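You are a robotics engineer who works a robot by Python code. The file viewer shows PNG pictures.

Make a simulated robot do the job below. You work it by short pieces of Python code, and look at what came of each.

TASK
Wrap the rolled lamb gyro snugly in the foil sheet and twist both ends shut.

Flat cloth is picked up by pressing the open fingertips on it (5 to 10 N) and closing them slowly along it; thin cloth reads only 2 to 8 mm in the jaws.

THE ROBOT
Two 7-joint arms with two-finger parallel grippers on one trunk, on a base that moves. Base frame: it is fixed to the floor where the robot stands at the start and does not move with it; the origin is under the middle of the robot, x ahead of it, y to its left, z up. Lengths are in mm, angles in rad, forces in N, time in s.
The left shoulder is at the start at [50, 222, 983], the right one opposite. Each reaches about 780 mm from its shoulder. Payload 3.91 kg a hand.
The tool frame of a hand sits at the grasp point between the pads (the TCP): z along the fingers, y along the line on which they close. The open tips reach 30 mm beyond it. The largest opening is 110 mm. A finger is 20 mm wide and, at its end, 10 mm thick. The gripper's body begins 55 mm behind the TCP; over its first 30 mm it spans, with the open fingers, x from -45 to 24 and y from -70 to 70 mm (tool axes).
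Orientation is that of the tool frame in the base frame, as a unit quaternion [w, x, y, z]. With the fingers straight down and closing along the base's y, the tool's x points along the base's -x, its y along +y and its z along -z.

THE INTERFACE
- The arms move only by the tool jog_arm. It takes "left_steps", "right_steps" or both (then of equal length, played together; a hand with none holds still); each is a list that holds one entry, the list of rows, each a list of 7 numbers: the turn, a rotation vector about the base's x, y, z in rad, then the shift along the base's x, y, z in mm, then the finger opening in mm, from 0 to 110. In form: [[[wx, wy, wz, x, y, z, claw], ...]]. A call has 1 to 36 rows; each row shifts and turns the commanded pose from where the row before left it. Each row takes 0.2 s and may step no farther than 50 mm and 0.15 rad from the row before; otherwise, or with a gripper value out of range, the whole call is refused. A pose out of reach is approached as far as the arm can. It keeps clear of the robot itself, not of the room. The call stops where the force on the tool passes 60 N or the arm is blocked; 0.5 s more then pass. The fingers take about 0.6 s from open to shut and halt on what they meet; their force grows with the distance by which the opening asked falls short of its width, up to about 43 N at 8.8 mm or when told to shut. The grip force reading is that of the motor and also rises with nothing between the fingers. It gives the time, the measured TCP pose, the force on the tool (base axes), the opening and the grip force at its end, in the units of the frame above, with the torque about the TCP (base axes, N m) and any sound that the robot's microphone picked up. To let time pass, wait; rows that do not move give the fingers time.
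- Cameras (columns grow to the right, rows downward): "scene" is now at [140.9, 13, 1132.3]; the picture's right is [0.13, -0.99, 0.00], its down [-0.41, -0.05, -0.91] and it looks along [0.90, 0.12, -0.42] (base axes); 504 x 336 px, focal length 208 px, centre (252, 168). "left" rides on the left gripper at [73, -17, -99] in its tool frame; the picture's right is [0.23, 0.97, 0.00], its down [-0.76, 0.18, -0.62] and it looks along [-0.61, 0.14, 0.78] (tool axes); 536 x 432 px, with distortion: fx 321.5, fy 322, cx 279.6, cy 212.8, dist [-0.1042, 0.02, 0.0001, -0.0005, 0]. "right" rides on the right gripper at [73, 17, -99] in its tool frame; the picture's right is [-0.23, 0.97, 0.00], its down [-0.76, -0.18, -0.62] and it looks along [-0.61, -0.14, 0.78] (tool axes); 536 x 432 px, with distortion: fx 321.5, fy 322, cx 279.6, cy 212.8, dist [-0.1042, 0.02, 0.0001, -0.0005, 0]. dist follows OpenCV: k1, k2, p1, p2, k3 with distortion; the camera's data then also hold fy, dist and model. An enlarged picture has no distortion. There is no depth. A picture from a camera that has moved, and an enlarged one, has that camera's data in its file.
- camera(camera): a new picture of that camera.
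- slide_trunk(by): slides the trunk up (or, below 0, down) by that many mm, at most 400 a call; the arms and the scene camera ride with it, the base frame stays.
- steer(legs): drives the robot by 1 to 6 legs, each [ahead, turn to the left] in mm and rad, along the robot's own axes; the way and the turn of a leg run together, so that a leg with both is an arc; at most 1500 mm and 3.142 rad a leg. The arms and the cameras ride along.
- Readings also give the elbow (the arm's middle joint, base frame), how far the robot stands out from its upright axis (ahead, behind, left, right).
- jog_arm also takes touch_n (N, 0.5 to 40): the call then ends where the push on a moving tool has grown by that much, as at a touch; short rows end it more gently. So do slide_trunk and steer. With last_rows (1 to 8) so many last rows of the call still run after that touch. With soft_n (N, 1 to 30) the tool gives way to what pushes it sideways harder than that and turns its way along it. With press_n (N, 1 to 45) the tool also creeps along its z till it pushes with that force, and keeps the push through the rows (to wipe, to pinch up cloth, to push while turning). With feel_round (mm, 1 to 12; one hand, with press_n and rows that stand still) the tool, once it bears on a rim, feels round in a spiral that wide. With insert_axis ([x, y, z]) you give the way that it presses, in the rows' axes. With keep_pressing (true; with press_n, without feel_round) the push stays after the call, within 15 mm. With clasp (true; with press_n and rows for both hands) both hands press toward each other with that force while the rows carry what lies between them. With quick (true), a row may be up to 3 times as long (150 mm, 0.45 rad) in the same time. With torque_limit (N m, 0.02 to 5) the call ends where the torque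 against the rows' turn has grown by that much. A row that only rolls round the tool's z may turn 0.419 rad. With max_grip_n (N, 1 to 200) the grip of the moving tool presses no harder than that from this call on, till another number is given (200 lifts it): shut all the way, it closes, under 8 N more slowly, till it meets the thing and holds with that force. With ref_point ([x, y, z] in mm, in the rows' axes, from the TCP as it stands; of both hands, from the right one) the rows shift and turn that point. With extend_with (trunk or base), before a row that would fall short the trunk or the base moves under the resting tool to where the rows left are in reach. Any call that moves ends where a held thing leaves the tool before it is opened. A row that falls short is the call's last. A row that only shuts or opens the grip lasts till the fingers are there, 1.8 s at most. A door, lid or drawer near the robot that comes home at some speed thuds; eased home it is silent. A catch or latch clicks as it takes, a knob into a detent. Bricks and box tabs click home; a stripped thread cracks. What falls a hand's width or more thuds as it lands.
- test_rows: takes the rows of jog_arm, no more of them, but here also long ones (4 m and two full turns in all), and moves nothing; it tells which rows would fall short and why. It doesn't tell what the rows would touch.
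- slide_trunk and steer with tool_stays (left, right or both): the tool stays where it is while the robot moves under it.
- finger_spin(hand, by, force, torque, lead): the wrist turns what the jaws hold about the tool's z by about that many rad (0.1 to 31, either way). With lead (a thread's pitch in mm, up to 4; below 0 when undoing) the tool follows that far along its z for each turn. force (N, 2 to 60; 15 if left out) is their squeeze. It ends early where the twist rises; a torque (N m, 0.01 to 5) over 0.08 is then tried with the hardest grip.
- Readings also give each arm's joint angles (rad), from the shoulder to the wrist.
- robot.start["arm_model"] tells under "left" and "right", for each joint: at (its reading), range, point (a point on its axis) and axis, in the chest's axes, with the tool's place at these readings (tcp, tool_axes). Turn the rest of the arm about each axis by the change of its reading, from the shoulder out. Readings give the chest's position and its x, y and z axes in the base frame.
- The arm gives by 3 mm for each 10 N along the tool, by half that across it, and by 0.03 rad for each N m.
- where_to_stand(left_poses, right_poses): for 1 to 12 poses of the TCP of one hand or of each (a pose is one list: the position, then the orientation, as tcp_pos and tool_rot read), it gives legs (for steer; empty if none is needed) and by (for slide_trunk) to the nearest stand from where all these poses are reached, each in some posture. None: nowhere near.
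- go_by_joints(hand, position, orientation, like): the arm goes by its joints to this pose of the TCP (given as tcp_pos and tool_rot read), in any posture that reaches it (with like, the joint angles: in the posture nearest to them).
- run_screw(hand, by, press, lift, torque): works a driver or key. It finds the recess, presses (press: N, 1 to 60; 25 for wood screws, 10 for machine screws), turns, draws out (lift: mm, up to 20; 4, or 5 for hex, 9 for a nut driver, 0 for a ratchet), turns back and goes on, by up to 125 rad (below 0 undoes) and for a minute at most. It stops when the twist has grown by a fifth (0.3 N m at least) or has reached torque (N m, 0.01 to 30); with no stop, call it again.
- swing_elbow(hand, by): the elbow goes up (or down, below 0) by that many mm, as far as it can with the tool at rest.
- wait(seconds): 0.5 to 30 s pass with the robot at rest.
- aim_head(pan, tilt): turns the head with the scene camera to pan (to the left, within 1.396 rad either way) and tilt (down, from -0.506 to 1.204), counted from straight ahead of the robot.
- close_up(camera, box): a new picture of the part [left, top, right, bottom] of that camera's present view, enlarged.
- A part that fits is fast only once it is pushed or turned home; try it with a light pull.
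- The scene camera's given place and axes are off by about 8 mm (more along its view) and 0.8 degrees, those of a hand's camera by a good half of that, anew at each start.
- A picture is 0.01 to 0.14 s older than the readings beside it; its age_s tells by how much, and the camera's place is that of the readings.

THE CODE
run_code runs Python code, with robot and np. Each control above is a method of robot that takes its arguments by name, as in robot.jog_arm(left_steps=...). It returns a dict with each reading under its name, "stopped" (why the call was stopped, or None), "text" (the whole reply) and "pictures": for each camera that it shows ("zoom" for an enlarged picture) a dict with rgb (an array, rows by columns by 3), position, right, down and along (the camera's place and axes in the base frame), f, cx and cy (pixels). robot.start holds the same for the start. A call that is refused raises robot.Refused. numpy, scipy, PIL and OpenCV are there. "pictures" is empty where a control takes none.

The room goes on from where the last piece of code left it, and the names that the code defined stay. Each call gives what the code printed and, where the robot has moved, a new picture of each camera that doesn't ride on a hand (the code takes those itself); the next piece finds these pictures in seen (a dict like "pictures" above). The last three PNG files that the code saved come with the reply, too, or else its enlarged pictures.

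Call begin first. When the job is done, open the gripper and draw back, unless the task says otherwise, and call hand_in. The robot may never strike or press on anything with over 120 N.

Request:
begin()

```text
The code runs in /workdir/runs/start0.
time: 0.0
left_tcp_pos: [269.5, 209.7, 1067.1]
left_tool_rot: [0.0, 0.0, 1.0, 0.001]
left_force: [-0.6, 0.3, 0.1]
left_torque: [0.02, 0.01, 0.0]
left_finger_gap: 109.8
left_grip_force: 0.0
left_joint angles: [-0.159, 2.318, 0.932, 1.991, -0.602, 1.742, -2.199]
left_elbow: [94.7, 430.2, 1192.1]
right_tcp_pos: [278.6, -337.3, 1003.0]
right_tool_rot: [-0.001, 0.0, 1.0, 0.0]
right_force: [-0.8, 0.2, 0.2]
right_torque: [0.0, -0.03, 0.05]
right_finger_gap: 109.9
right_grip_force: 0.0
right_joint angles: [0.154, 1.984, 0.41, 2.077, -0.916, 1.819, -2.494]
right_elbow: [47.6, -493.5, 1111.2]
trunk travel left (down, up): [-225.0, 257.0]
robot x, y, heading: [-3.7, -4.5, 0.001]
stands out: [326.0, 293.0, 501.0, 564.0]
chest position: [0.5, -0.3, 983.0]
chest axes: [[1.0, 0.0, 0.0], [0.0, 1.0, 0.0], [0.0, 0.0, 1.0]]
head pan, tilt: [0.127, 0.429]
at 0 s; pictures: scene
```

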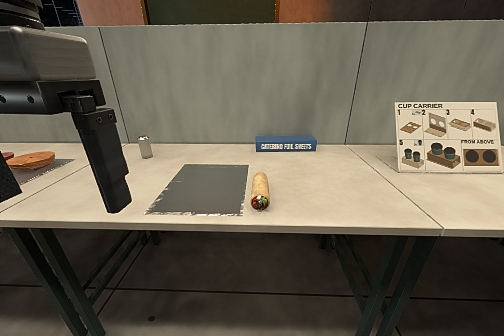

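```python
import numpy as np, json
from PIL import Image
s=robot.start
print(s.keys())
print({k:v for k,v in s.items() if k not in('pictures','text')})
p=s['pictures']['scene']
print({k:v for k,v in p.items() if k!='rgb'})
r=robot.close_up(camera='scene',box=[130,125,330,245])
print(r['text'])
print({k:v for k,v in r['pictures']['zoom'].items() if k!='rgb'}, r['pictures']['zoom']['rgb'].shape)
```

```text
dict_keys(['stopped', 'text', 'time', 'left_tcp_pos', 'left_tool_rot', 'left_force', 'left_torque', 'left_finger_gap', 'left_grip_force', 'left_joint angles', 'left_elbow', 'right_tcp_pos', 'right_tool_rot', 'right_force', 'right_torque', 'right_finger_gap', 'right_grip_force', 'right_joint angles', 'right_elbow', 'trunk travel left (down, up)', 'robot x, y, heading', 'stands out', 'chest position', 'chest axes', 'head pan, tilt', 'pictures', 'arm_model'])
{'stopped': None, 'time': 0.0, 'left_tcp_pos': [269.5, 209.7, 1067.1], 'left_tool_rot': [0.0, 0.0, 1.0, 0.001], 'left_force': [-0.6, 0.3, 0.1], 'left_torque': [0.02, 0.01, 0.0], 'left_finger_gap': 109.8, 'left_grip_force': 0.0, 'left_joint angles': [-0.159, 2.318, 0.932, 1.991, -0.602, 1.742, -2.199], 'left_elbow': [94.7, 430.2, 1192.1], 'right_tcp_pos': [278.6, -337.3, 1003.0], 'right_tool_rot': [-0.001, 0.0, 1.0, 0.0], 'right_force': [-0.8, 0.2, 0.2], 'right_torque': [0.0, -0.03, 0.05], 'right_finger_gap': 109.9, 'right_grip_force': 0.0, 'right_joint angles': [0.154, 1.984, 0.41, 2.077, -0.916, 1.819, -2.494], 'right_elbow': [47.6, -493.5, 1111.2], 'trunk travel left (down, up)': [-225.0, 257.0], 'robot x, y, heading': [-3.7, -4.5, 0.001], 'stands out': [326.0, 293.0, 501.0, 564.0], 'chest position': [0.5, -0.3, 983.0], 'chest axes': [[1.0, 0.0, 0.0], [0.0, 1.0, 0.0], [0.0, 0.0, 1.0]], 'head pan, tilt': [0.127, 0.429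], 'arm_model': {'left': {'at': [-0.15935, 2.31815, 0.93131, 1.9916, -0.60266, 1.74149, -2.19877], 'range': [[-1.15192, 2.96706], [-0.40143, 2.56563], [-2.56563, 2.56563], [0.03491, 2.51327], [-2.86234, 2.86234], [-2.00713, 2.00713], [-3.00197, 3.00197]], 'point': [[50.0, 157.8, 0.0], [50.0, 222.2, 0.0], [59.6, 287.7, 59.9], [95.7, 429.6, 209.4], [156.7, 365.1, 241.3], [270.1, 208.9, 274.6], [270.0, 208.9, 219.6]], 'axis': [[0.0, -1.0, 0.0], [0.9873, 0.0, -0.1587], [-0.1078, -0.7335, -0.6711], [0.7228, 0.4056, -0.5595], [-0.579, 0.7974, -0.1699], [0.8093, 0.5874, -0.0011], [0.0009, 0.0007, 1.0]], 'slides': [False, False, False, False, False, False, False], 'tcp': [269.9, 208.8, 84.6], 'tool_axes': [[-1.0, 0.0002, 0.0009], [0.0002, 1.0, -0.0007], [-0.0009, -0.0007, -1.0]]}, 'right': {'at': [0.15324, 1.98531, 0.41015, 2.07747, -0.91543, 1.81793, -2.49442], 'range': [[-1.15192, 2.96706], [-0.40143, 2.56563], [-2.56563, 2.56563], [0.03491, 2.51327], [-2.86234, 2.86234], [-2.00713, 2.00713], [-3.00197, 3.00197]], 'point': [[50.0, -157.8, 0.0], [50.0, -222.2, 0.0], [44.5, -304.0, 35.5], [48.7, -491.4, 128.5], [127.2, -452.0, 162.8], [278.7, -337.5, 210.7], [278.7, -337.5, 155.7]], 'axis': [[0.0, -1.0, 0.0], [-0.9883, 0.0, -0.1527], [-0.0615, -0.9153, 0.398], [-0.5223, 0.3693, 0.7687], [0.7735, 0.5847, 0.2447], [-0.603, 0.7978, -0.0001], [0.0001, 0.0, -1.0]], 'slides': [False, False, False, False, False, False, False], 'tcp': [278.7, -337.5, 20.7], 'tool_axes': [[-1.0, 0.0, -0.0001], [0.0, 1.0, 0.0], [0.0001, 0.0, -1.0]]}}}
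{'position': array([ 140.9,   13. , 1132.3]), 'right': array([ 0.1279, -0.9918,  0.    ]), 'down': array([-0.4136, -0.0533, -0.9089]), 'along': array([ 0.9014,  0.1162, -0.4171]), 'f': 207.9, 'cx': 252.0, 'cy': 168.0, 'age_s': 0.023}
2.52 times; it has an f, cx and cy of its own
{'position': array([ 140.9,   13. , 1132.3]), 'right': array([ 0.1279, -0.9918,  0.    ]), 'down': array([-0.4136, -0.0533, -0.9089]), 'along': array([ 0.9014,  0.1162, -0.4171]), 'f': 523.9, 'cx': 307.4, 'cy': 125.2, 'age_s': 0.023} (336, 504, 3)
at 0 s; pictures: 002_zoom.png
```

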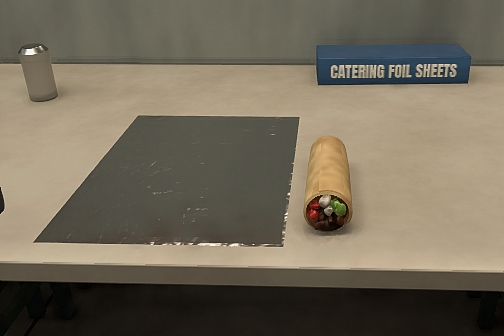

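```python
import cv2
from scipy.spatial.transform import Rotation as Rot
ST={}
def upd(r):
    for k,v in r.items():
        if k not in('pictures','text'): ST[k]=v
    return r
upd(robot.start)
def q2R(q): return Rot.from_quat([q[1],q[2],q[3],q[0]]).as_matrix()
def R2q(R):
    q=Rot.from_matrix(R).as_quat(); return [q[3],q[0],q[1],q[2]]
def save(p,name,scale=1):
    im=Image.fromarray(np.asarray(p['rgb']).astype(np.uint8))
    if scale!=1: im=im.resize((int(im.width*scale),int(im.height*scale)),Image.LANCZOS)
    im.save(name)
def cam(c,name=None,scale=1):
    r=robot.camera(camera=c); p=r['pictures'][c]
    if name: save(p,name,scale)
    return p
def ray(p,u,v):
    if 'dist' in p and p['dist'] is not None:
        K=np.array([[p['f'],0,p['cx']],[0,p.get('fy',p['f']),p['cy']],[0,0,1.]])
        x,y=cv2.undistortPoints(np.array([[[u,v]]],float),K,np.array(p['dist'],float))[0,0]
    else: x,y=(u-p['cx'])/p['f'],(v-p['cy'])/p['f']
    d=np.array(p['along'])+x*np.array(p['right'])+y*np.array(p['down'])
    return np.array(p['position'],float),d/np.linalg.norm(d)
def onz(p,u,v,z):
    o,d=ray(p,u,v); return o+d*(z-o[2])/d[2]
def proj(p,P):
    P=np.atleast_2d(P)-np.array(p['position'])
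    C=np.stack([P@np.array(p['right']),P@np.array(p['down']),P@np.array(p['along'])],1)
    K=np.array([[p['f'],0,p['cx']],[0,p.get('fy',p['f']),p['cy']],[0,0,1.]])
    d=np.array(p['dist'],float) if p.get('dist') is not None else np.zeros(5)
    return cv2.projectPoints(C.astype(float),np.zeros(3),np.zeros(3),K,d)[0][:,0]
def tri(obs):
    A=np.zeros((3,3));b=np.zeros(3)
    rs=[ray(p,u,v) for p,u,v in obs]
    for o,d in rs:
        M=np.eye(3)-np.outer(d,d);A+=M;b+=M@o
    X=np.linalg.solve(A,b)
    return X,[float(np.linalg.norm(np.cross(X-o,d))) for o,d in rs]
np.set_printoptions(precision=2,suppress=True)
pl=cam('left','l.png');pr=cam('right','r.png')
print({k:v for k,v in pl.items() if k!='rgb'})
z0=r['pictures']['zoom']
for z in (750,800,850,900):
    print(z,[onz(z0,*uv,z)[:2] for uv in [(33,242),(283,246),(299,117),(138,115)]])
```

```text
{'position': array([ 196.8,  194.2, 1169.1]), 'right': array([-0.23,  0.97, -0.  ]), 'down': array([0.76, 0.18, 0.62]), 'along': array([ 0.61,  0.14, -0.78]), 'f': 321.5, 'cx': 279.6, 'cy': 212.8, 'fy': 322.0, 'dist': array([-0.1 ,  0.02,  0.  , -0.  ,  0.  ]), 'model': 'radial', 'age_s': 0.03}
750 [array([598.75, 397.8 ]), array([628.98, 104.57]), array([1000.46,  139.15]), array([971.82, 432.18])]
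800 [array([538.87, 347.47]), array([565.15,  92.59]), array([888.04, 122.65]), array([863.15, 377.35])]
850 [array([478.99, 297.15]), array([501.31,  80.62]), array([775.62, 106.15]), array([754.47, 322.53])]
900 [array([419.11, 246.82]), array([437.48,  68.64]), array([663.2 ,  89.65]), array([645.8 , 267.71])]
at 0 s; pictures: l.png, r.png
```

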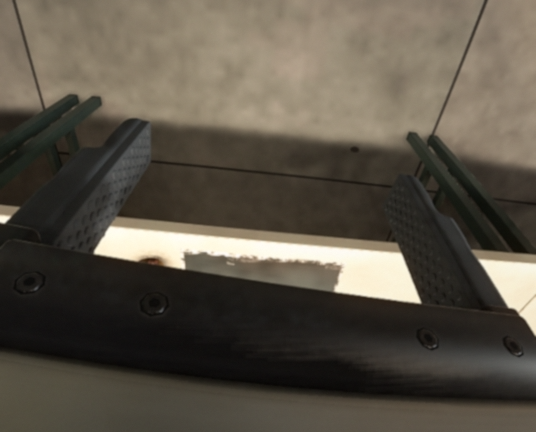

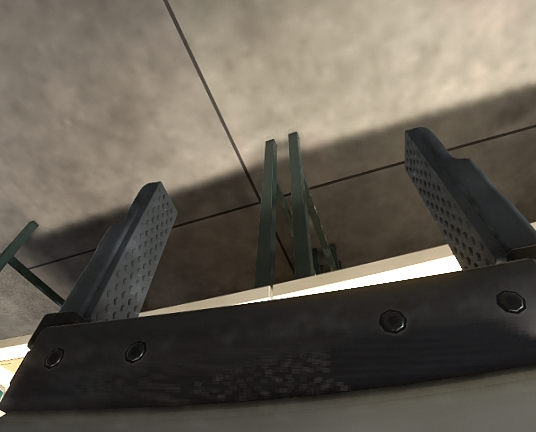

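```python
print(tri([(pl,184,252),(z0,283,246)]))
print(tri([(pl,342,265),(z0,33,242)]))
print(robot.start['text'])
```

```text
(array([684.64, 112.72, 713.52]), [5.829281189621171, 5.829281189621025])
(array([646.89, 433.77, 715.72]), [4.858959306715613, 4.858959306715729])
time: 0.0
left_tcp_pos: [269.5, 209.7, 1067.1]
left_tool_rot: [0.0, 0.0, 1.0, 0.001]
left_force: [-0.6, 0.3, 0.1]
left_torque: [0.02, 0.01, 0.0]
left_finger_gap: 109.8
left_grip_force: 0.0
left_joint angles: [-0.159, 2.318, 0.932, 1.991, -0.602, 1.742, -2.199]
left_elbow: [94.7, 430.2, 1192.1]
right_tcp_pos: [278.6, -337.3, 1003.0]
right_tool_rot: [-0.001, 0.0, 1.0, 0.0]
right_force: [-0.8, 0.2, 0.2]
right_torque: [0.0, -0.03, 0.05]
right_finger_gap: 109.9
right_grip_force: 0.0
right_joint angles: [0.154, 1.984, 0.41, 2.077, -0.916, 1.819, -2.494]
right_elbow: [47.6, -493.5, 1111.2]
trunk travel left (down, up): [-225.0, 257.0]
robot x, y, heading: [-3.7, -4.5, 0.001]
stands out: [326.0, 293.0, 501.0, 564.0]
chest position: [0.5, -0.3, 983.0]
chest axes: [[1.0, 0.0, 0.0], [0.0, 1.0, 0.0], [0.0, 0.0, 1.0]]
head pan, tilt: [0.127, 0.429]
at 0 s; pictures: none, as the robot has not moved
```

```python
for z in (720,750):
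    a,b=onz(z0,0,262,z),onz(z0,504,270,z)
    print(a,b,np.arctan2(-(a-b)[0],(a-b)[1]))
    print('gyro',onz(z0,326,211,z+28),onz(z0,328,148,z+28))
r=upd(robot.aim_head(pan=0.15,tilt=0.9))
save(r['pictures']['scene'],'s.png',2) if 'scene' in r['pictures'] else None
```

```text
[593.47 444.07 720.  ] [ 656.09 -154.01  720.  ] 0.1043095072451225
gyro [710.07  62.07 748.  ] [888.56  76.02 748.  ]
[560.54 412.7  750.  ] [ 618.6  -141.86  750.  ] 0.10430950724512238
gyro [665.64  58.24 778.  ] [830.2  71.1 778. ]
at 1 s; pictures: scene
```

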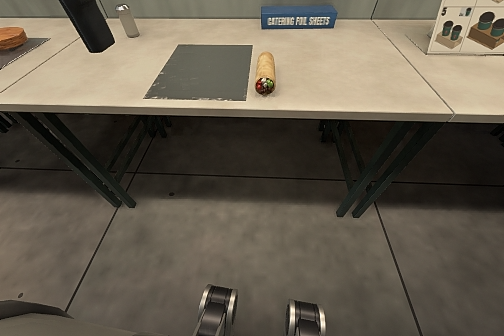

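```python
p=seen['scene']
print({k:v for k,v in p.items() if k!='rgb'})
print(onz(p,133,207,0),onz(p,340,216,0),onz(p,220,287,100),onz(p,305,302,100))
print([onz(p,*uv,730) for uv in [(143,98),(246,101),(252,45),(178,44),(0,105),(452,114)]])
```

```text
{'position': array([ 121. ,   12.1, 1088.2]), 'right': array([ 0.15, -0.99,  0.  ]), 'down': array([-0.78, -0.12, -0.62]), 'along': array([ 0.61,  0.09, -0.78]), 'f': 207.9, 'cx': 252.0, 'cy': 168.0, 'age_s': 0.038}
[583.59 780.61   0.  ] [ 703.9  -402.66    0.  ] [247.99 166.09 100.  ] [ 247.05 -184.16  100.  ]
[array([616.77, 416.26, 730.  ]), array([647.3 , 108.85, 730.  ]), array([1040.7 ,  149.94,  730.  ]), array([1004.97,  455.52,  730.  ]), array([522.53, 808.2 , 730.  ]), array([ 671.07, -464.39,  730.  ])]
at 1 s; pictures: none, as the robot has not moved
```

```python
r=upd(robot.aim_head(pan=0.0,tilt=1.2))
print(r['text'])
```

```text
time: 2.5
left_tcp_pos: [269.5, 209.7, 1067.1]
left_tool_rot: [-0.001, 0.0, 1.0, 0.001]
left_force: [0.3, -0.4, -0.5]
left_torque: [0.01, 0.01, 0.01]
left_finger_gap: 109.8
left_grip_force: 0.0
left_joint angles: [-0.159, 2.318, 0.932, 1.991, -0.602, 1.742, -2.199]
left_elbow: [94.7, 430.2, 1192.1]
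right_tcp_pos: [278.6, -337.3, 1003.0]
right_tool_rot: [-0.001, 0.0, 1.0, 0.0]
right_force: [-0.4, -0.9, 0.6]
right_torque: [0.03, 0.0, 0.02]
right_finger_gap: 109.9
right_grip_force: 0.1
right_joint angles: [0.154, 1.984, 0.41, 2.077, -0.916, 1.819, -2.494]
right_elbow: [47.6, -493.5, 1111.2]
trunk travel left (down, up): [-225.0, 257.0]
robot x, y, heading: [-3.7, -4.5, 0.001]
stands out: [326.0, 293.0, 501.0, 564.0]
chest position: [0.5, -0.3, 983.0]
chest axes: [[1.0, 0.0, 0.0], [0.0, 1.0, 0.0], [0.0, 0.0, 1.0]]
head pan, tilt: [-0.002, 1.201]
at 3 s; pictures: scene
```

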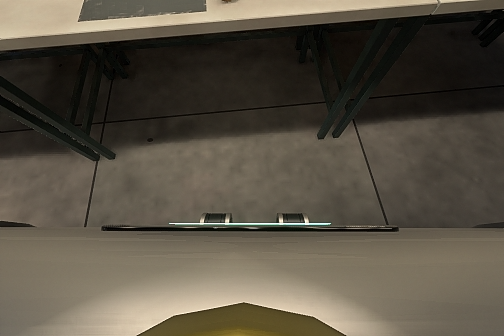

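```python
robot.aim_head(pan=0.0,tilt=0.75)
r=upd(robot.steer(legs=[[0,0.52],[365,0],[0,-0.41]]))
print(r['text'])
```

```text
time: 8.9
left_tcp_pos: [561.7, 417.8, 1067.2]
left_tool_rot: [0.0, -0.056, 0.998, 0.0]
left_force: [0.3, 0.3, -0.3]
left_torque: [0.0, -0.01, -0.04]
left_finger_gap: 109.8
left_grip_force: 0.1
left_joint angles: [-0.161, 2.32, 0.932, 1.99, -0.602, 1.742, -2.201]
left_elbow: [361.5, 618.9, 1192.2]
right_tcp_pos: [631.0, -123.2, 1004.3]
right_tool_rot: [0.0, -0.056, 0.998, -0.001]
right_force: [0.0, 0.1, -0.4]
right_torque: [0.0, 0.01, 0.02]
right_finger_gap: 109.9
right_grip_force: 0.1
right_joint angles: [0.154, 1.984, 0.41, 2.077, -0.915, 1.819, -2.494]
right_elbow: [417.6, -300.5, 1111.5]
trunk travel left (down, up): [-225.0, 257.0]
robot x, y, heading: [317.0, 178.8, 0.11]
stands out: [326.0, 293.0, 501.0, 564.0]
chest position: [315.9, 180.7, 982.1]
chest axes: [[0.9937, 0.1124, 0.0], [-0.1124, 0.9937, -0.0001], [0.0, 0.0001, 1.0]]
head pan, tilt: [-0.002, 0.75]
at 9 s; pictures: scene
```

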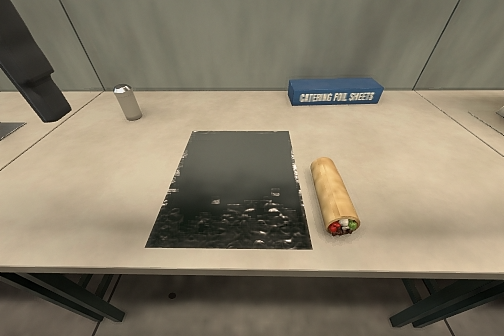

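```python
s1=seen['scene']
r=robot.close_up(camera='scene',box=[135,110,375,270]); z1=r['pictures']['zoom']
save(z1,'z.png',2)
print({k:v for k,v in z1.items() if k!='rgb'})
c0=[(33,242),(283,246),(299,117),(138,115)]
c1=[(145,248),(312,250),(289,131),(193,131)]
for a,b in zip(c0,c1): print(tri([(z0,*a),(s1,*b)]))
```

```text
{'position': array([ 445.5,  195.6, 1101.3]), 'right': array([ 0.11, -0.99,  0.  ]), 'down': array([-0.68, -0.08, -0.73]), 'along': array([ 0.73,  0.08, -0.68]), 'f': 436.6, 'cx': 245.7, 'cy': 121.8, 'age_s': 0.043}
(array([593.52, 396.24, 754.17]), [2.317253048623239, 2.317253048623136])
(array([626.16, 107.07, 749.36]), [3.545756815787923, 3.5457568157879065])
(array([1007.61,  141.32,  745.22]), [1.78247295706706, 1.7824729570670976])
(array([962.67, 430.99, 752.97]), [3.1093429600556135, 3.10934296005571])
at 9 s; pictures: z.png
```

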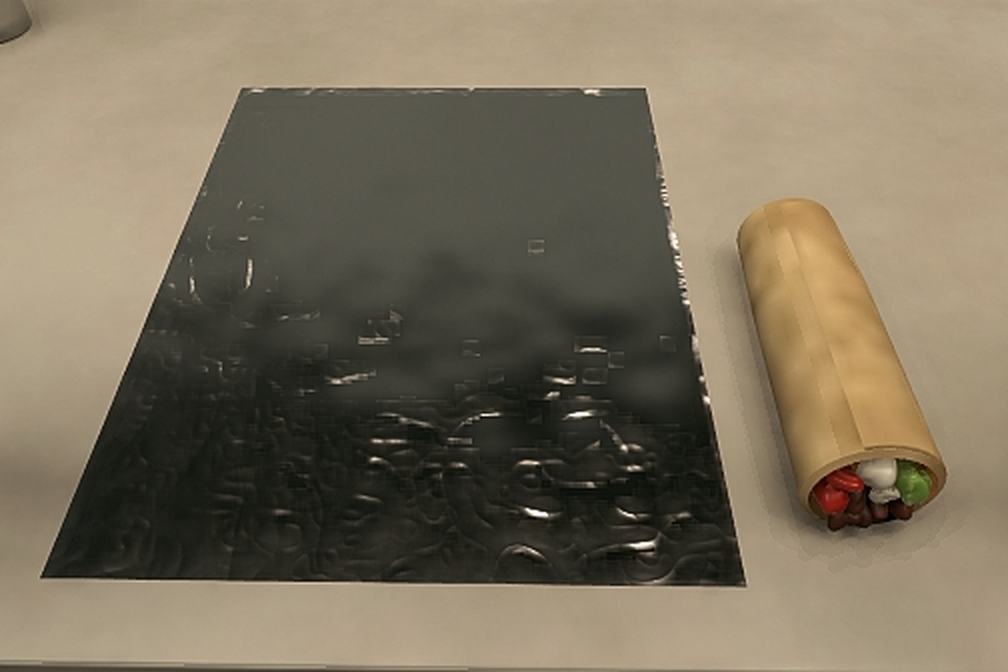

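```python
YAW=0.11; O=np.array([316.,180.,0.])
RW=Rot.from_euler('z',YAW).as_matrix()
def w2b(P): return O+RW@np.array(P,float)
def b2w(P): return RW.T@(np.array(P,float)-O)
def Rx(a): return Rot.from_euler('x',a).as_matrix()
def Ry(a): return Rot.from_euler('y',a).as_matrix()
def Rz(a): return Rot.from_euler('z',a).as_matrix()
DOWN=np.diag([-1.,1,-1])   # camera at the robot side
def pose(h): return b2w(ST[h+'_tcp_pos']), RW.T@q2R(ST[h+'_tool_rot'])
def force(h): return RW.T@np.array(ST[h+'_force'])
GAP={'left':110.,'right':110.}
def show(h=None):
    for k in ([h] if h else ['left','right']):
        P,R=pose(k)
        print(k,'P',P.round(1),'x',R[:,0].round(2),'z',R[:,2].round(2),'F',force(k).round(1),'T',(RW.T@np.array(ST[k+'_torque'])).round(2),'gap',ST[k+'_finger_gap'],'gf',ST[k+'_grip_force'],'q',np.round(ST[k+'_joint angles'],2))
    if ST.get('stopped'): print('STOPPED:',ST['stopped'])
def seg(P0,R0,g0,P1,R1,g1,n):
    rv=RW@Rot.from_matrix(R1@R0.T).as_rotvec(); d=RW@(np.array(P1,float)-P0)
    return [[*(rv/n),*(d/n),float(g0+(g1-g0)*(i+1)/n)] for i in range(n)]
def nrows(P0,R0,P1,R1,v,w):
    return max(1,int(np.ceil(np.linalg.norm(np.array(P1)-P0)/v-1e-9)),int(np.ceil(Rot.from_matrix(R1@R0.T).magnitude()/w-1e-9)))
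def build(paths,v=30,w=0.12,nmin=1,start=None):
    # paths: {hand:[(P,R,gap),...]} all of the same length
    hs=list(paths); cur={h:(*(start[h] if start and h in start else pose(h)),GAP[h]) for h in hs}; rows={h:[] for h in hs}
    for i in range(len(paths[hs[0]])):
        t={}
        for h in hs:
            P,R,g=paths[h][i]
            t[h]=(cur[h][0] if P is None else np.array(P,float),cur[h][1] if R is None else R,cur[h][2] if g is None else g)
        n=max([nmin]+[nrows(cur[h][0],cur[h][1],t[h][0],t[h][1],v,w) for h in hs])
        for h in hs:
            rows[h]+=seg(*cur[h],*t[h],n); cur[h]=t[h]
    return rows
def play(rows,**kw):
    hs=list(rows); n=len(rows[hs[0]])
    for i in range(0,n,36):
        a={h+'_steps':[[[float(x) for x in r] for r in rows[h][i:i+36]]] for h in hs}
        r=upd(robot.jog_arm(**a,**kw))
        for h in hs: GAP[h]=rows[h][i:i+36][-1][6]
        if r['stopped']: print('stopped:',r['stopped']); break
    return r
def go(paths,v=30,w=0.12,nmin=1,start=None,**kw): return play(build(paths,v,w,nmin,start),**kw)
def mv(h,P=None,R=None,g=None,**kw): return go({h:[(P,R,g)]},**kw)
def rel(h,d,g=None,**kw): return play({h:seg(np.zeros(3),np.eye(3),GAP[h],d,np.eye(3),GAP[h] if g is None else g,max(kw.pop('nmin',1),int(np.ceil(np.linalg.norm(d)/kw.pop('v',30)))))},**kw)
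def grip(h,g,n=1,**kw):
    return play({h:[[0,0,0,0,0,0,GAP[h]+(g-GAP[h])*(i+1)/n] for i in range(n)]},**kw)
def test(paths,v=45,w=0.14,start=None):
    rows=build(paths,v,w,1,start)
    r=robot.test_rows(**{h+'_steps':[[[float(x) for x in q] for q in rows[h][:36]]] for h in rows}); print(r['text']); return r
def onzw(p,u,v,z): return b2w(onz(p,u,v,z))
def triw(obs):
    X,e=tri(obs); return b2w(X),np.round(e,1)
def projw(p,P): return proj(p,np.array([w2b(q) for q in np.atleast_2d(P)]))
def zoom(c,box,name=None,scale=2):
    p=robot.close_up(camera=c,box=[int(b) for b in box])['pictures']['zoom']
    if name: save(p,name,scale)
    return p
show()
print([onzw(z1,u/2,v/2,750) for u,v in [(40,577),(747,586),(647,88),(241,88)]])
print('gyro',onzw(z1,868/2,487/2,777),onzw(z1,785/2,235/2,777), 'edge',onzw(z1,0,660/2,750),onzw(z1,300,668/2,750))
FWD=Rz(np.pi)@DOWN
go({'right':[([380,-230,960],Rz(-1.6)@DOWN,110),([400,-160,920],FWD,110)]})
show('right')
pr=cam('right','r.png',1.5)
```

```text
left P [ 270.3  209.4 1067.2] x [-1. -0.  0.] z [ 0.  0. -1.] F [ 0.3  0.3 -0.3] T [-0.   -0.01 -0.04] gap 109.8 gf 0.1 q [-0.16  2.32  0.93  1.99 -0.6   1.74 -2.2 ]
right P [ 279.8 -335.9 1004.3] x [-1. -0.  0.] z [-0. -0. -1.] F [ 0.   0.1 -0.4] T [0.   0.01 0.02] gap 109.9 gf 0.1 q [ 0.15  1.98  0.41  2.08 -0.92  1.82 -2.49]
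[array([302.23, 190.37, 750.  ]), array([ 298.72, -104.68,  750.  ]), array([ 673.49, -111.52,  750.  ]), array([673.08, 184.48, 750.  ])]
gyro [ 328.7  -156.38  777.  ] [ 485.23 -159.88  777.  ] edge [268.53 193.2  750.  ] [265.82 -40.69 750.  ]
right P [ 399.4 -160.   919. ] x [ 1. -0. -0.] z [-0.  0. -1.] F [ 0.3  1.  -0.4] T [-0.01 -0.01 -0.01] gap 109.9 gf 0.0 q [-0.74  2.5   0.96  1.89 -0.97  1.36  0.98]
at 15 s; pictures: scene, r.png
```

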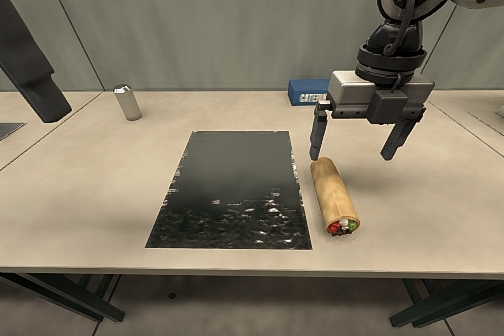

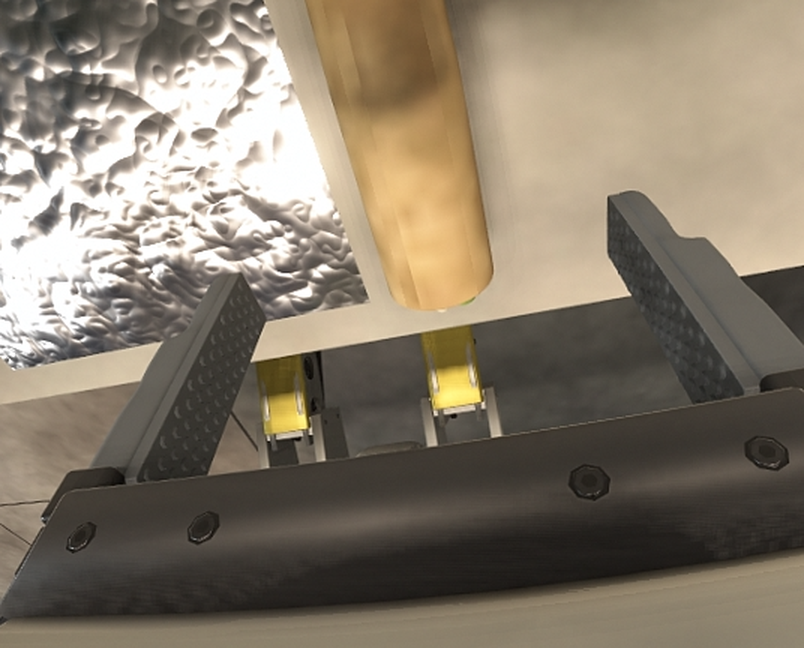

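```python
pr0=pr
mv('right',[500,-160,930],FWD)
pr1=cam('right','r1.png',1.5)
mv('right',[420,-280,900],FWD,30)
mv('right',[420,-280,800],FWD,30)
show('right')
r=rel('right',[0,0,-36],v=2,touch_n=3)
show('right'); print(r['text'])
r=upd(robot.wait(seconds=0.6)); show('right')
rel('right',[0,0,60])
```

```text
right P [ 420.6 -281.3  800.9] x [ 1.   -0.01 -0.01] z [-0.01  0.   -1.  ] F [-0.1 -0.7  0.3] T [0.02 0.02 0.01] gap 30.4 gf 0.1 q [-0.92  2.2   0.76  1.89 -1.28  1.23  0.75]
stopped: stopped in row 8 (right hand): the force on the tool changed by as much as was asked; the commanded pose now lies on the row's line, as far along as the tool got
right P [ 420.9 -281.9  789.2] x [ 1.   -0.01 -0.01] z [-0.01  0.   -1.  ] F [-1.4 -0.8  0.2] T [0.03 0.01 0.03] gap 30.4 gf 0.5 q [-0.89  2.24  0.67  1.89 -1.26  1.15  0.74]
STOPPED: stopped in row 8 (right hand): the force on the tool changed by as much as was asked; the commanded pose now lies on the row's line, as far along as the tool got
time: 20.7
left_tcp_pos: [561.7, 417.6, 1067.2]
left_tool_rot: [0.0, -0.056, 0.998, -0.001]
left_force: [-0.7, -0.1, -0.2]
left_torque: [-0.02, -0.02, -0.01]
left_finger_gap: 109.8
left_grip_force: 0.0
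left_joint angles: [-0.161, 2.32, 0.932, 1.988, -0.602, 1.742, -2.201]
left_elbow: [362.0, 615.6, 1189.4]
right_tcp_pos: [765.3, -54.0, 789.2]
right_tool_rot: [-0.001, 0.999, 0.052, -0.003]
right_force: [-1.3, -0.9, 0.2]
right_torque: [0.03, 0.01, 0.03]
right_finger_gap: 30.4
right_grip_force: 0.5
right_joint angles: [-0.894, 2.244, 0.67, 1.887, -1.257, 1.152, 0.74]
right_elbow: [577.7, -238.5, 1092.3]
right joints allow a turn about the tool's z of: [2.443, -3.665]
trunk travel left (down, up): [-225.0, 258.0]
robot x, y, heading: [317.0, 178.8, 0.108]
stands out: [521.0, 293.0, 501.0, 522.0]
chest position: [316.0, 182.0, 982.9]
chest axes: [[0.9937, 0.112, 0.0], [-0.112, 0.9937, 0.0], [0.0, 0.0, 1.0]]
head pan, tilt: [-0.002, 0.75]
stopped in row 8 (right hand): the force on the tool changed by as much as was asked; the commanded pose now lies on the row's line, as far along as the tool got
right P [ 420.9 -281.8  789.2] x [ 1.   -0.01 -0.01] z [-0.01  0.   -1.  ] F [0.2 0.2 0. ] T [-0.05  0.02  0.02] gap 30.4 gf 0.1 q [-0.89  2.24  0.67  1.88 -1.26  1.15  0.74]
at 22 s; pictures: scene, r1.png
```

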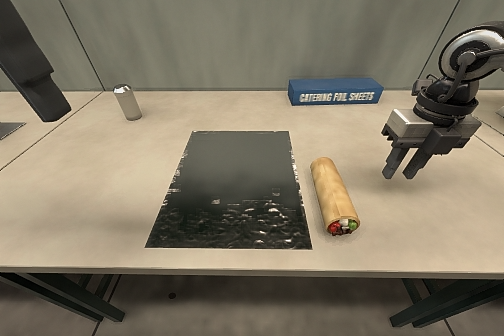

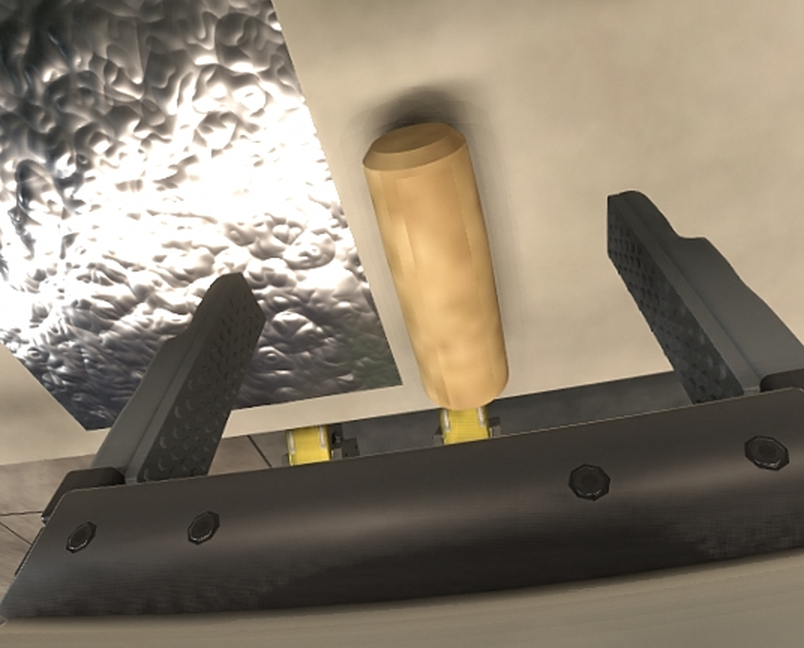

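```python
mv('right',[420,-280,794],FWD,30)
for i in range(14):
    r=play({'right':[[0,0,0,0,0,-1.5,30]]+[[0,0,0,0,0,0,30]]*3})
    print(pose('right')[0].round(1),force('right').round(1))
    if force('right')[2]>6: break
rel('right',[0,0,60])
```

```text
[ 418.6 -281.6  791.2] [0.4 0.2 0.3]
[ 419.6 -283.   791.5] [-0.1 -0.3  2. ]
[ 419.6 -283.   791.4] [-0.5 -1.4  4.3]
[ 419.5 -283.2  791.3] [-1.3  0.3  8.6]
at 28 s; pictures: scene
```

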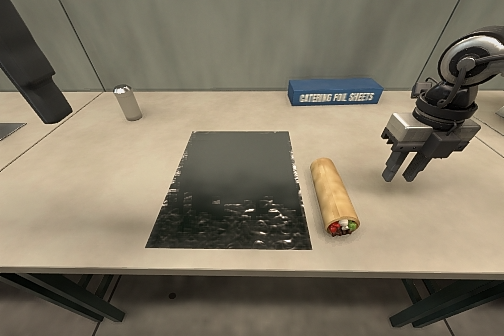

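```python
TZ=760.
print(onzw(pr1,402/1.5,384/1.5,TZ),onzw(pr0,369/1.5,302/1.5,TZ),triw([(pr1,402/1.5,384/1.5),(pr0,369/1.5,302/1.5)]))
print(onzw(pr1,86/1.5,430/1.5,TZ),onzw(pr1,272/1.5,0,TZ),onzw(pr0,265/1.5,0,TZ))
print('scene',[onzw(z1,u/2,v/2,TZ) for u,v in [(40,577),(747,586),(647,88),(241,88)]])
from scipy.optimize import least_squares
def rayw(p,u,v):
    o,d=ray(p,u,v); return b2w(o),RW.T@d
E=[(pr1,364,168),(pr1,420,388),(pr1,469,150),(pr1,509,385),(pr0,305,0),(pr0,391,288),(pr0,446,0),(pr0,493,268)]
def res(x):
    y,a,r,zc=x; A=np.array([400,y,zc]); t=np.array([np.cos(a),np.sin(a),0]); out=[]
    for p,u,v in E:
        o,d=rayw(p,u/1.5,v/1.5); n=np.cross(d,t); n/=np.linalg.norm(n); out.append(abs((o-A)@n)-r)
    out.append(zc-r-TZ)
    return out
f=least_squares(res,[-158,0,27,787]); print(f.x,np.round(f.fun,1))
r_=f.x[2]
print('far top',onzw(pr1,417/1.5,167/1.5,TZ+2*r_),'far cap centre',onzw(pr1,414/1.5,137/1.5,TZ+r_),'near top',onzw(pr1,468/1.5,408/1.5,TZ+2*r_),onzw(pr0,445/1.5,308/1.5,TZ+2*r_))
print('scene near',onzw(z1,878/2,447/2,TZ+2*r_),onzw(z1,790/2,199/2,TZ+2*r_))
```

```text
[292.91 -99.95 760.  ] [ 293.15 -100.49  760.  ] (array([ 293.3, -100.3,  760.3]), array([0.3, 0.3]))
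[294.6  202.54 760.  ] [ 560.55 -102.52  760.  ] [ 472.1  -102.98  760.  ]
scene [array([297.34, 184.99, 760.  ]), array([ 293.93, -101.66,  760.  ]), array([ 658.03, -108.31,  760.  ]), array([657.63, 179.26, 760.  ])]
[-154.1    -0.02   28.73  788.79] [-1.4  3.7 -2.7  0.7 -1.5 -0.8 -0.1  2.   0.1]
far top [ 483.35 -156.54  817.45] far cap centre [ 488.02 -155.97  788.73] near top [ 319.08 -152.75  817.45] [ 320.22 -154.93  817.45]
scene near [ 321.2  -145.94  817.45] [ 467.88 -148.87  817.45]
at 28 s; pictures: none, as the robot has not moved
```

```python
go({'left':[([400,230,1000],Rz(1.6)@DOWN,110),([560,150,960],Ry(-0.45)@FWD,110)]})
show('left')
pl=cam('left','l.png',1.5)
```

```text
left P [556.4 154.5 961.5] x [ 0.9  -0.02  0.43] z [ 0.43 -0.01 -0.9 ] F [0.1 0.9 0.4] T [ 0.01 -0.01 -0.04] gap 109.8 gf 0.1 q [-1.15  2.56  1.45  1.5  -1.58  1.43  0.9 ]
at 34 s; pictures: scene, l.png
```

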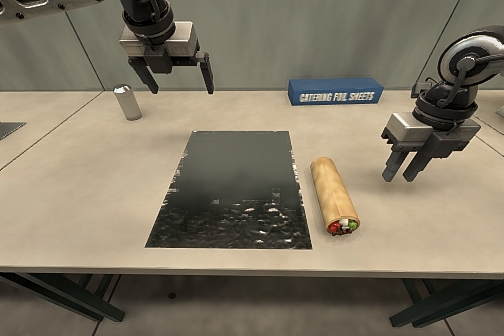

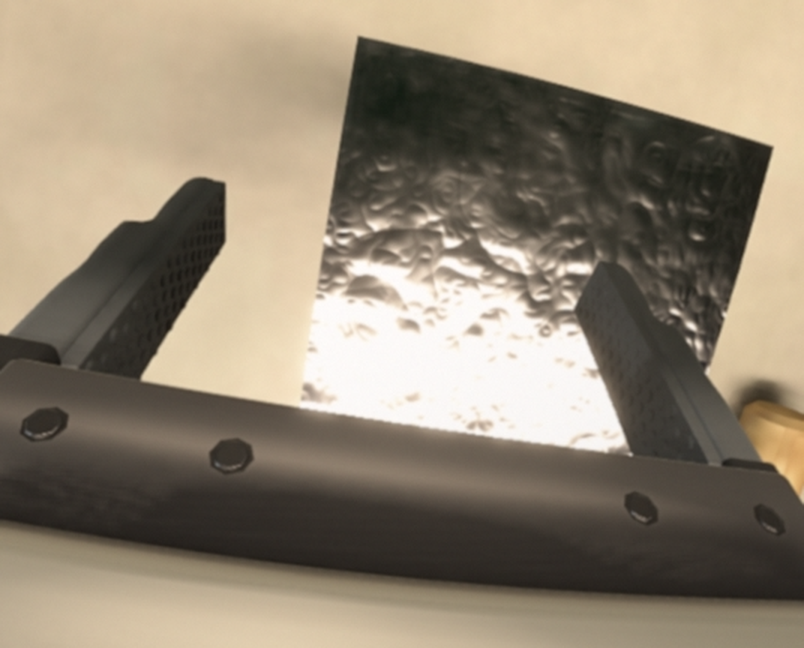

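```python
print(onzw(pl,359/1.5,36/1.5,TZ),onzw(pl,773/1.5,147/1.5,TZ),onzw(pl,300/1.5,406/1.5,TZ))
mv('left',[400,300,950],Rz(-0.8)@FWD)
RG=Rz(-0.02)@FWD
go({'right':[([405,-240,880],RG,90),([405,-154.5,870],RG,90)]})
mv('right',[405,-154.5,800],RG,90,v=15)
show('right')
pr=cam('right','r.png',1.5)
```

```text
[678.79 197.55 760.  ] [ 676.65 -105.4   760.  ] [431.4  200.12 760.  ]
right P [ 402.4 -153.7  800. ] x [ 1.   -0.02 -0.  ] z [-0. -0. -1.] F [ 0.5 -0.2 -0.1] T [ 0.02 -0.02 -0.04] gap 90.5 gf 0.0 q [-0.97  2.55  0.85  1.96 -1.2   1.09  1.12]
at 39 s; pictures: scene, r.png
```

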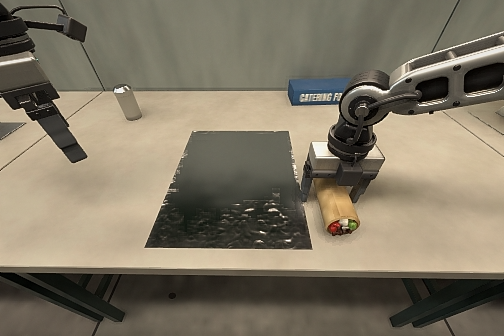

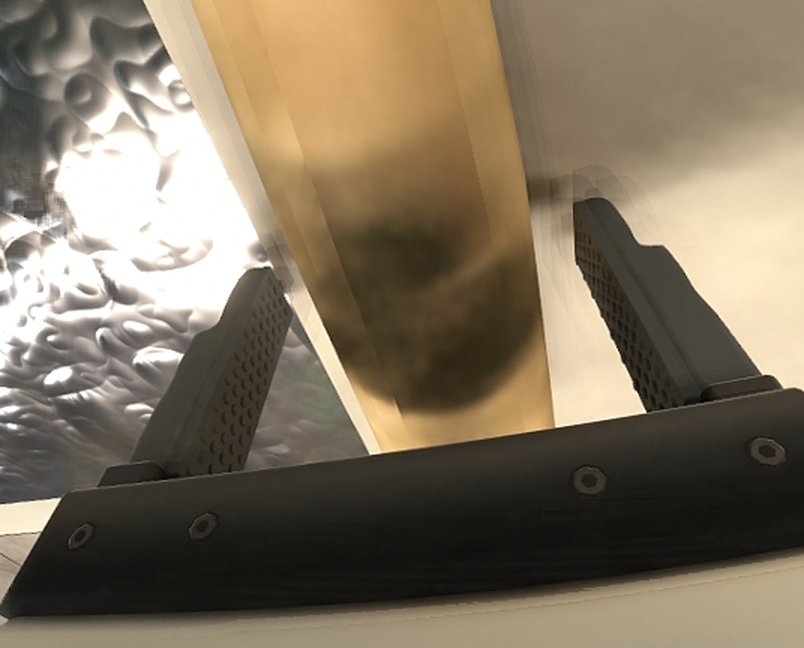

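```python
grip('right',66)
r=grip('right',40,n=2,max_grip_n=8); r=grip('right',40,n=4)
show('right')
rel('right',[0,0,40],v=8)
r=upd(robot.wait(seconds=0.8)); show('right')
test({'right':[([483,30,840],FWD,40),([483,30,800],FWD,40)]})
```

```text
right P [ 402.3 -153.7  800. ] x [ 1.   -0.02 -0.  ] z [-0. -0. -1.] F [-0.7  0.4  2.1] T [-0.01 -0.04  0.04] gap 59.0 gf 7.6 q [-0.97  2.55  0.85  1.96 -1.2   1.09  1.12]
right P [ 403.1 -153.2  839.5] x [ 1.   -0.02 -0.  ] z [-0. -0. -1.] F [-0.8  0.4 -3.8] T [ 0.04 -0.   -0.01] gap 59.0 gf 6.6 q [-0.88  2.53  0.88  1.95 -1.12  1.17  1.07]
right hand would fall short: row 2, 3, 4, 5, 6 (row 2: joint 1, 2 at its end (1 is at the shoulder); short by 37.0 mm and 0.0 rad; another posture of the arm reaches the last pose; with extend_with the robot looks for a place from which the rows are in reach)
at 43 s; pictures: scene
```

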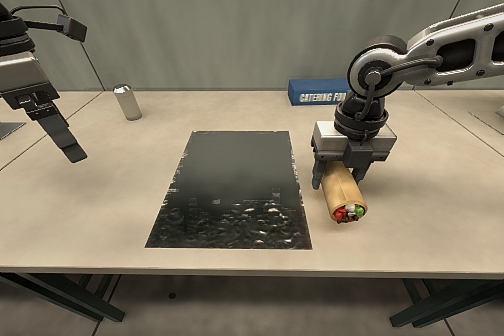

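```python
AM=robot.start['arm_model']
def fk(h,q):
    m=AM[h]; R=np.eye(3); t=np.zeros(3); pts=[]
    for i in range(7):
        a=np.array(m['axis'][i]); a/=np.linalg.norm(a); p=np.array(m['point'][i])
        pts.append(R@p+t)
        Ri=Rot.from_rotvec(a*(q[i]-m['at'][i])).as_matrix()
        t=R@(p-Ri@p)+t; R=R@Ri
    return R@np.array(m['tcp'])+t, R@np.array(m['tool_axes']).T, pts
def chest():
    return b2w(ST['chest position']), RW.T@np.array(ST['chest axes']).T
def fkw(h,q,ch=None):
    c,Rc=ch or chest(); P,R,pts=fk(h,q); return c+Rc@P,Rc@R,[c+Rc@p for p in pts]
def ik(h,P,R,q0,ch=None,wc=0.3):
    rg=np.array(AM[h]['range']); mid=rg.mean(1); half=(rg[:,1]-rg[:,0])/2
    def f(q):
        p,r,_=fkw(h,q,ch)
        return np.r_[(p-P),200*Rot.from_matrix(r@R.T).as_rotvec(),wc*((q-mid)/half)**3*10]
    s=least_squares(f,np.clip(q0,rg[:,0]+.01,rg[:,1]-.01),bounds=(rg[:,0],rg[:,1]))
    return s.x,np.linalg.norm(s.fun[:6]),np.min(np.minimum(s.x-rg[:,0],rg[:,1]-s.x))
print(fkw('right',ST['right_joint angles'])[0],pose('right')[0])
rng=np.random.default_rng(0)
def iks(h,P,R,n=14,ch=None):
    rg=np.array(AM[h]['range']); out=[]
    for i in range(n):
        q,e,m=ik(h,np.array(P,float),R,rng.uniform(rg[:,0],rg[:,1]),ch)
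        if e<3 and not any(np.abs(q-o[0]).max()<0.3 for o in out): out.append((q,e,m))
    for q,e,m in out: print(h,P,q.round(2),'e',round(e,1),'margin',round(m,2),'elbow',fkw(h,q,ch)[2][3].round(0))
    return out
iks('right',[483,30,840],FWD); iks('right',[483,-100,790],FWD); iks('right',[483,-100,790],DOWN);
iks('left',[483,30,840],FWD);
```

```text
[ 403.91 -153.12  840.03] [ 403.12 -153.18  839.5 ]
right [483, 30, 840] [ 1.81  0.07 -1.77  1.23 -1.29  1.48  1.12] e 0.0 margin 0.47 elbow [ 341. -221. 1049.]
right [483, 30, 840] [ 1.74  0.08 -1.67  1.23  1.76 -1.55 -2.  ] e 0.0 margin 0.46 elbow [ 345. -223. 1033.]
right [483, -100, 790] [ 1.66  0.48 -1.7   1.54  1.65 -1.48 -2.09] e 0.0 margin 0.53 elbow [ 323. -339. 1004.]
right [483, -100, 790] [ 1.71  0.47 -1.78  1.54 -1.44  1.43  1.05] e 0.0 margin 0.58 elbow [ 323. -337. 1018.]
right [483, -100, 790] [ 1.66  0.48 -1.71  1.54  1.66 -1.48  1.05] e 0.0 margin 0.53 elbow [ 323. -339. 1006.]
right [483, -100, 790] [ 1.7   0.47 -1.77  1.54 -1.45  1.44 -2.09] e 0.0 margin 0.57 elbow [ 323. -338. 1016.]
left [483, 30, 840] [ 1.76  0.25 -1.69  1.38  1.77 -1.53 -2.03] e 0.0 margin 0.47 elbow [ 338.  280. 1037.]
left [483, 30, 840] [ 1.83  0.24 -1.79  1.38 -1.29  1.47  1.1 ] e 0.0 margin 0.54 elbow [ 335.  276. 1054.]
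at 43 s; pictures: none, as the robot has not moved
```

```python
rel('right',[0,0,-39],v=8)
show('right')
grip('right',90,n=3)
mv('right',[403,-154,960])
def gbj(h,P,R,like):
    q,e,m=ik(h,np.array(P,float),R,np.array(like,float)); print('ik',q.round(2),round(e,1),round(m,2))
    r=upd(robot.go_by_joints(hand=h,position=[float(x) for x in w2b(P)],orientation=[float(x) for x in R2q(RW@R)],like=[float(x) for x in q]))
    show(h); return r
gbj('right',[420,-200,960],FWD,[1.7,0.5,-1.78,1.54,-1.44,1.43,1.05])
gbj('left',[420,300,960],FWD,[1.7,0.5,-1.78,1.54,-1.44,1.43,1.05])
```

```text
right P [ 403.2 -154.3  800.1] x [ 1.   -0.02 -0.  ] z [-0. -0. -1.] F [-0.2 -0.5 -3.2] T [0.   0.01 0.03] gap 59.0 gf 7.3 q [-0.96  2.55  0.85  1.96 -1.2   1.09  1.11]
ik [ 2.19  0.79 -1.83  1.75 -1.12  1.69  0.93] 0.0 0.32
right P [ 419.6 -198.4  961.3] x [1. 0. 0.] z [ 0.    0.01 -1.  ] F [ 0.2  0.3 -0.8] T [-0.01  0.    0.01] gap 90.0 gf 0.1 q [ 2.15  0.8  -1.77  1.75 -1.14  1.71  0.95]
ik [ 2.21  1.01 -1.85  1.71 -1.21  1.79  0.69] 0.0 0.22
left P [419.5 299.6 959. ] x [1. 0. 0.] z [ 0.  0. -1.] F [-0.6 -0.5 -0.5] T [-0.03 -0.03  0.04] gap 109.8 gf 0.0 q [ 2.15  1.01 -1.78  1.72 -1.23  1.82  0.71]
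at 60 s; pictures: scene
```

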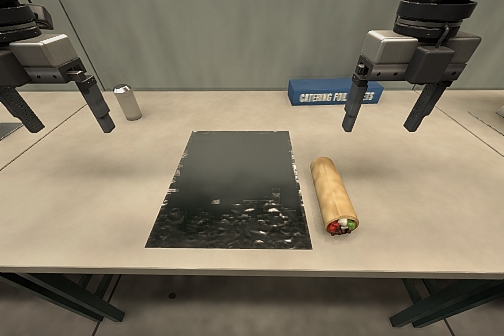

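```python
def mvc(h,P,R,g=None,**kw):
    r=mv(h,P,R,g,**kw)
    if not r['stopped']:
        p,q=pose(h)
        if np.linalg.norm(p-np.array(P))>1.0 or Rot.from_matrix(R@q.T).magnitude()>0.01: r=mv(h,P,R,g)
    return r
mv('right',[404,-154,870],RG,90)
mvc('right',[404,-154,801],RG,90,v=15)
grip('right',66)
r=grip('right',40,n=2,max_grip_n=8); r=grip('right',40,n=4)
show('right')
rel('right',[0,0,40],v=8)
RG2=Rz(-0.013)@FWD
mvc('right',[485,33,835],RG2,v=20)
show('right')
pr=cam('right','r.png',1.5)
```

```text
right P [ 403.7 -154.7  801.6] x [ 1.   -0.03  0.  ] z [ 0. -0. -1.] F [-0.3 -0.3  0.1] T [-0.04  0.01  0.  ] gap 58.8 gf 8.4 q [ 1.88  0.73 -1.93  1.96 -1.41  1.35  1.2 ]
right P [484.9  33.1 834.1] x [ 1.   -0.02 -0.  ] z [-0.  0. -1.] F [-0.4  0.6 -3.4] T [-0.   -0.01  0.04] gap 58.3 gf 8.9 q [ 1.81  0.05 -1.8   1.2  -1.26  1.46  1.13]
at 72 s; pictures: scene, r.png
```

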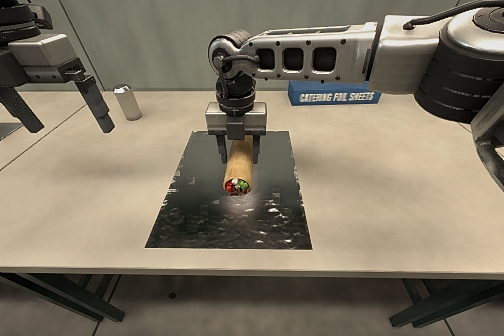

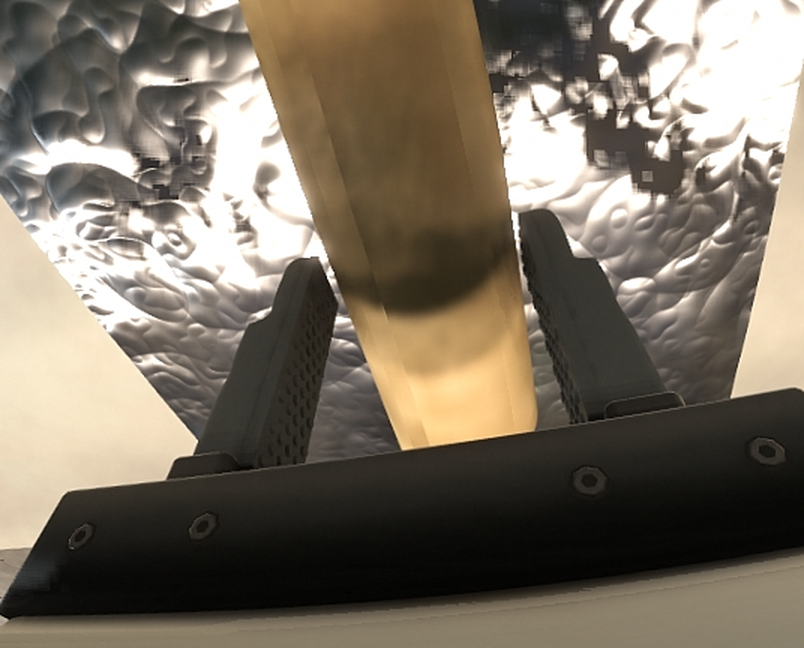

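```python
rel('right',[0,0,-24],v=8)
for i in range(8):
    r=play({'right':[[0,0,0,0,0,-1.5,40]]+[[0,0,0,0,0,0,40]]*3})
    print(pose('right')[0].round(1),force('right').round(1))
    if force('right')[2]>-1: break
GAP['right']=55; grip('right',80,n=4)
mv('right',[485,33,900],RG2,v=15)
mv('right',[545,0,960],Ry(-0.2)@FWD,110)
pr=cam('right','r.png',1.5)
mv('right',[450,-250,950],FWD,110)
z=zoom('scene',[135,110,375,270],'z.png')
```

```text
[486.6  33.8 815.7] [ 1.  -0.5  9.6]
at 80 s; pictures: scene, r.png, z.png
```

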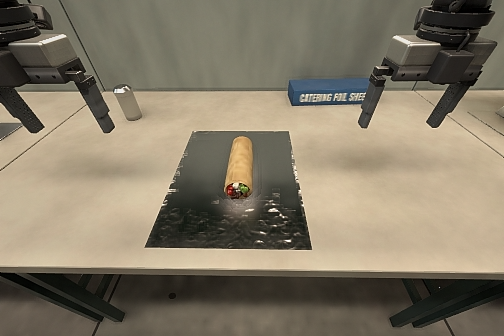

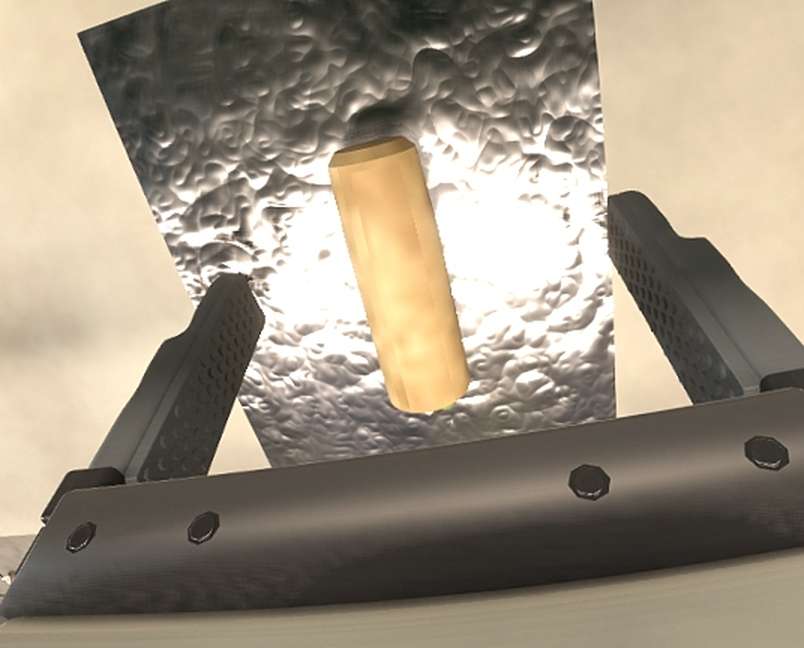

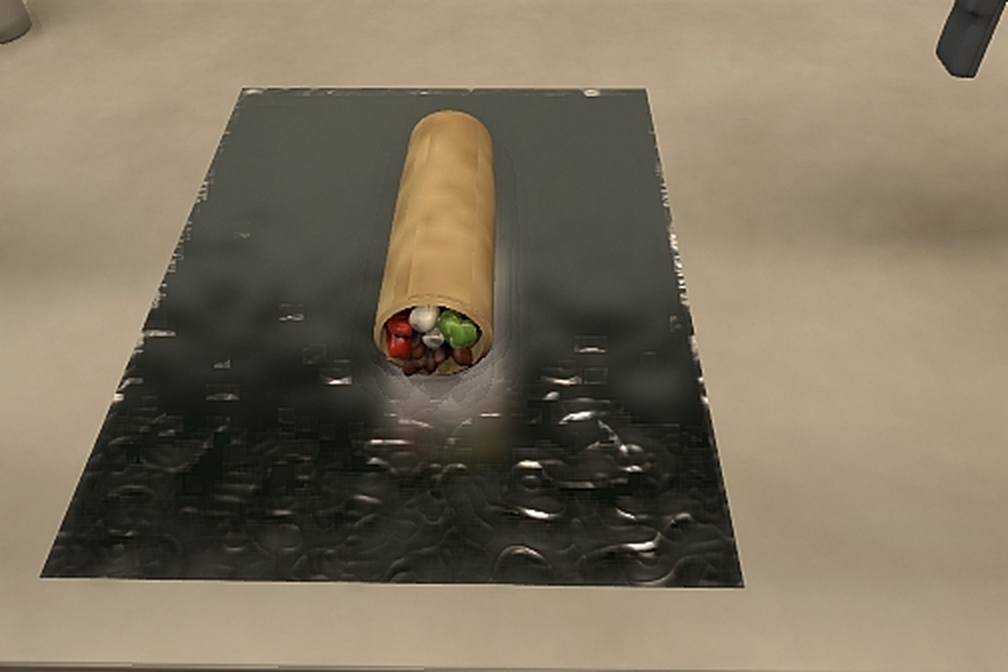

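```python
pr2=pr
E=[(pr2,330,170),(pr2,386,390),(pr2,417,152),(pr2,469,385)]
def res(x):
    y,a,r=x; zc=TZ+r; A=np.array([485,y,zc]); t=np.array([np.cos(a),np.sin(a),0]); out=[]
    for p,u,v in E:
        o,d=rayw(p,u/1.5,v/1.5); n=np.cross(d,t); n/=np.linalg.norm(n); out.append(abs((o-A)@n)-r)
    return out
f=least_squares(res,[33,0,29]); print(f.x,np.round(f.fun,1))
print('far top',onzw(pr2,374/1.5,163/1.5,TZ+59),'far cap',onzw(pr2,372/1.5,143/1.5,TZ+29),'near top',onzw(pr2,430/1.5,411/1.5,TZ+59))
print('scene',onzw(z,432/2,295/2,TZ+59),onzw(z,455/2,112/2,TZ+59))
print('edge',onzw(pr2,594/1.5,5/1.5,TZ),onzw(pr2,615/1.5,415/1.5,TZ),onzw(pr2,78/1.5,33/1.5,TZ))
```

```text
[34.13 -0.02 27.36] [-2.   2.  -1.8  1.8]
far top [564.62  27.11 819.  ] far cap [571.66  30.47 789.  ] near top [404.64  32.84 819.  ]
scene [400.02  27.92 819.  ] [542.99  22.12 819.  ]
edge [ 616.21 -106.37  760.  ] [ 325.41 -102.36  760.  ] [677.26 194.82 760.  ]
at 80 s; pictures: none, as the robot has not moved
```

```python
mv('right',[400,-380,930],FWD,110)
RF=Rz(-0.013)@FWD
go({'left':[([488,100,930],RF,48),([488,-88,900],RF,48)]})
mvc('left',[488,-88,800],RF,48,v=15)
show('left')
pl=cam('left','l.png',1.5)
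```

```text
left P [488.7 -87.7 801.1] x [ 1.   -0.01 -0.  ] z [-0.  0. -1.] F [ 0.3 -1.1 -0.8] T [-0.01  0.02  0.  ] gap 48.1 gf 0.2 q [ 1.72 -0.17 -1.82  0.95 -1.29  1.44  1.07]
at 87 s; pictures: scene, l.png
```

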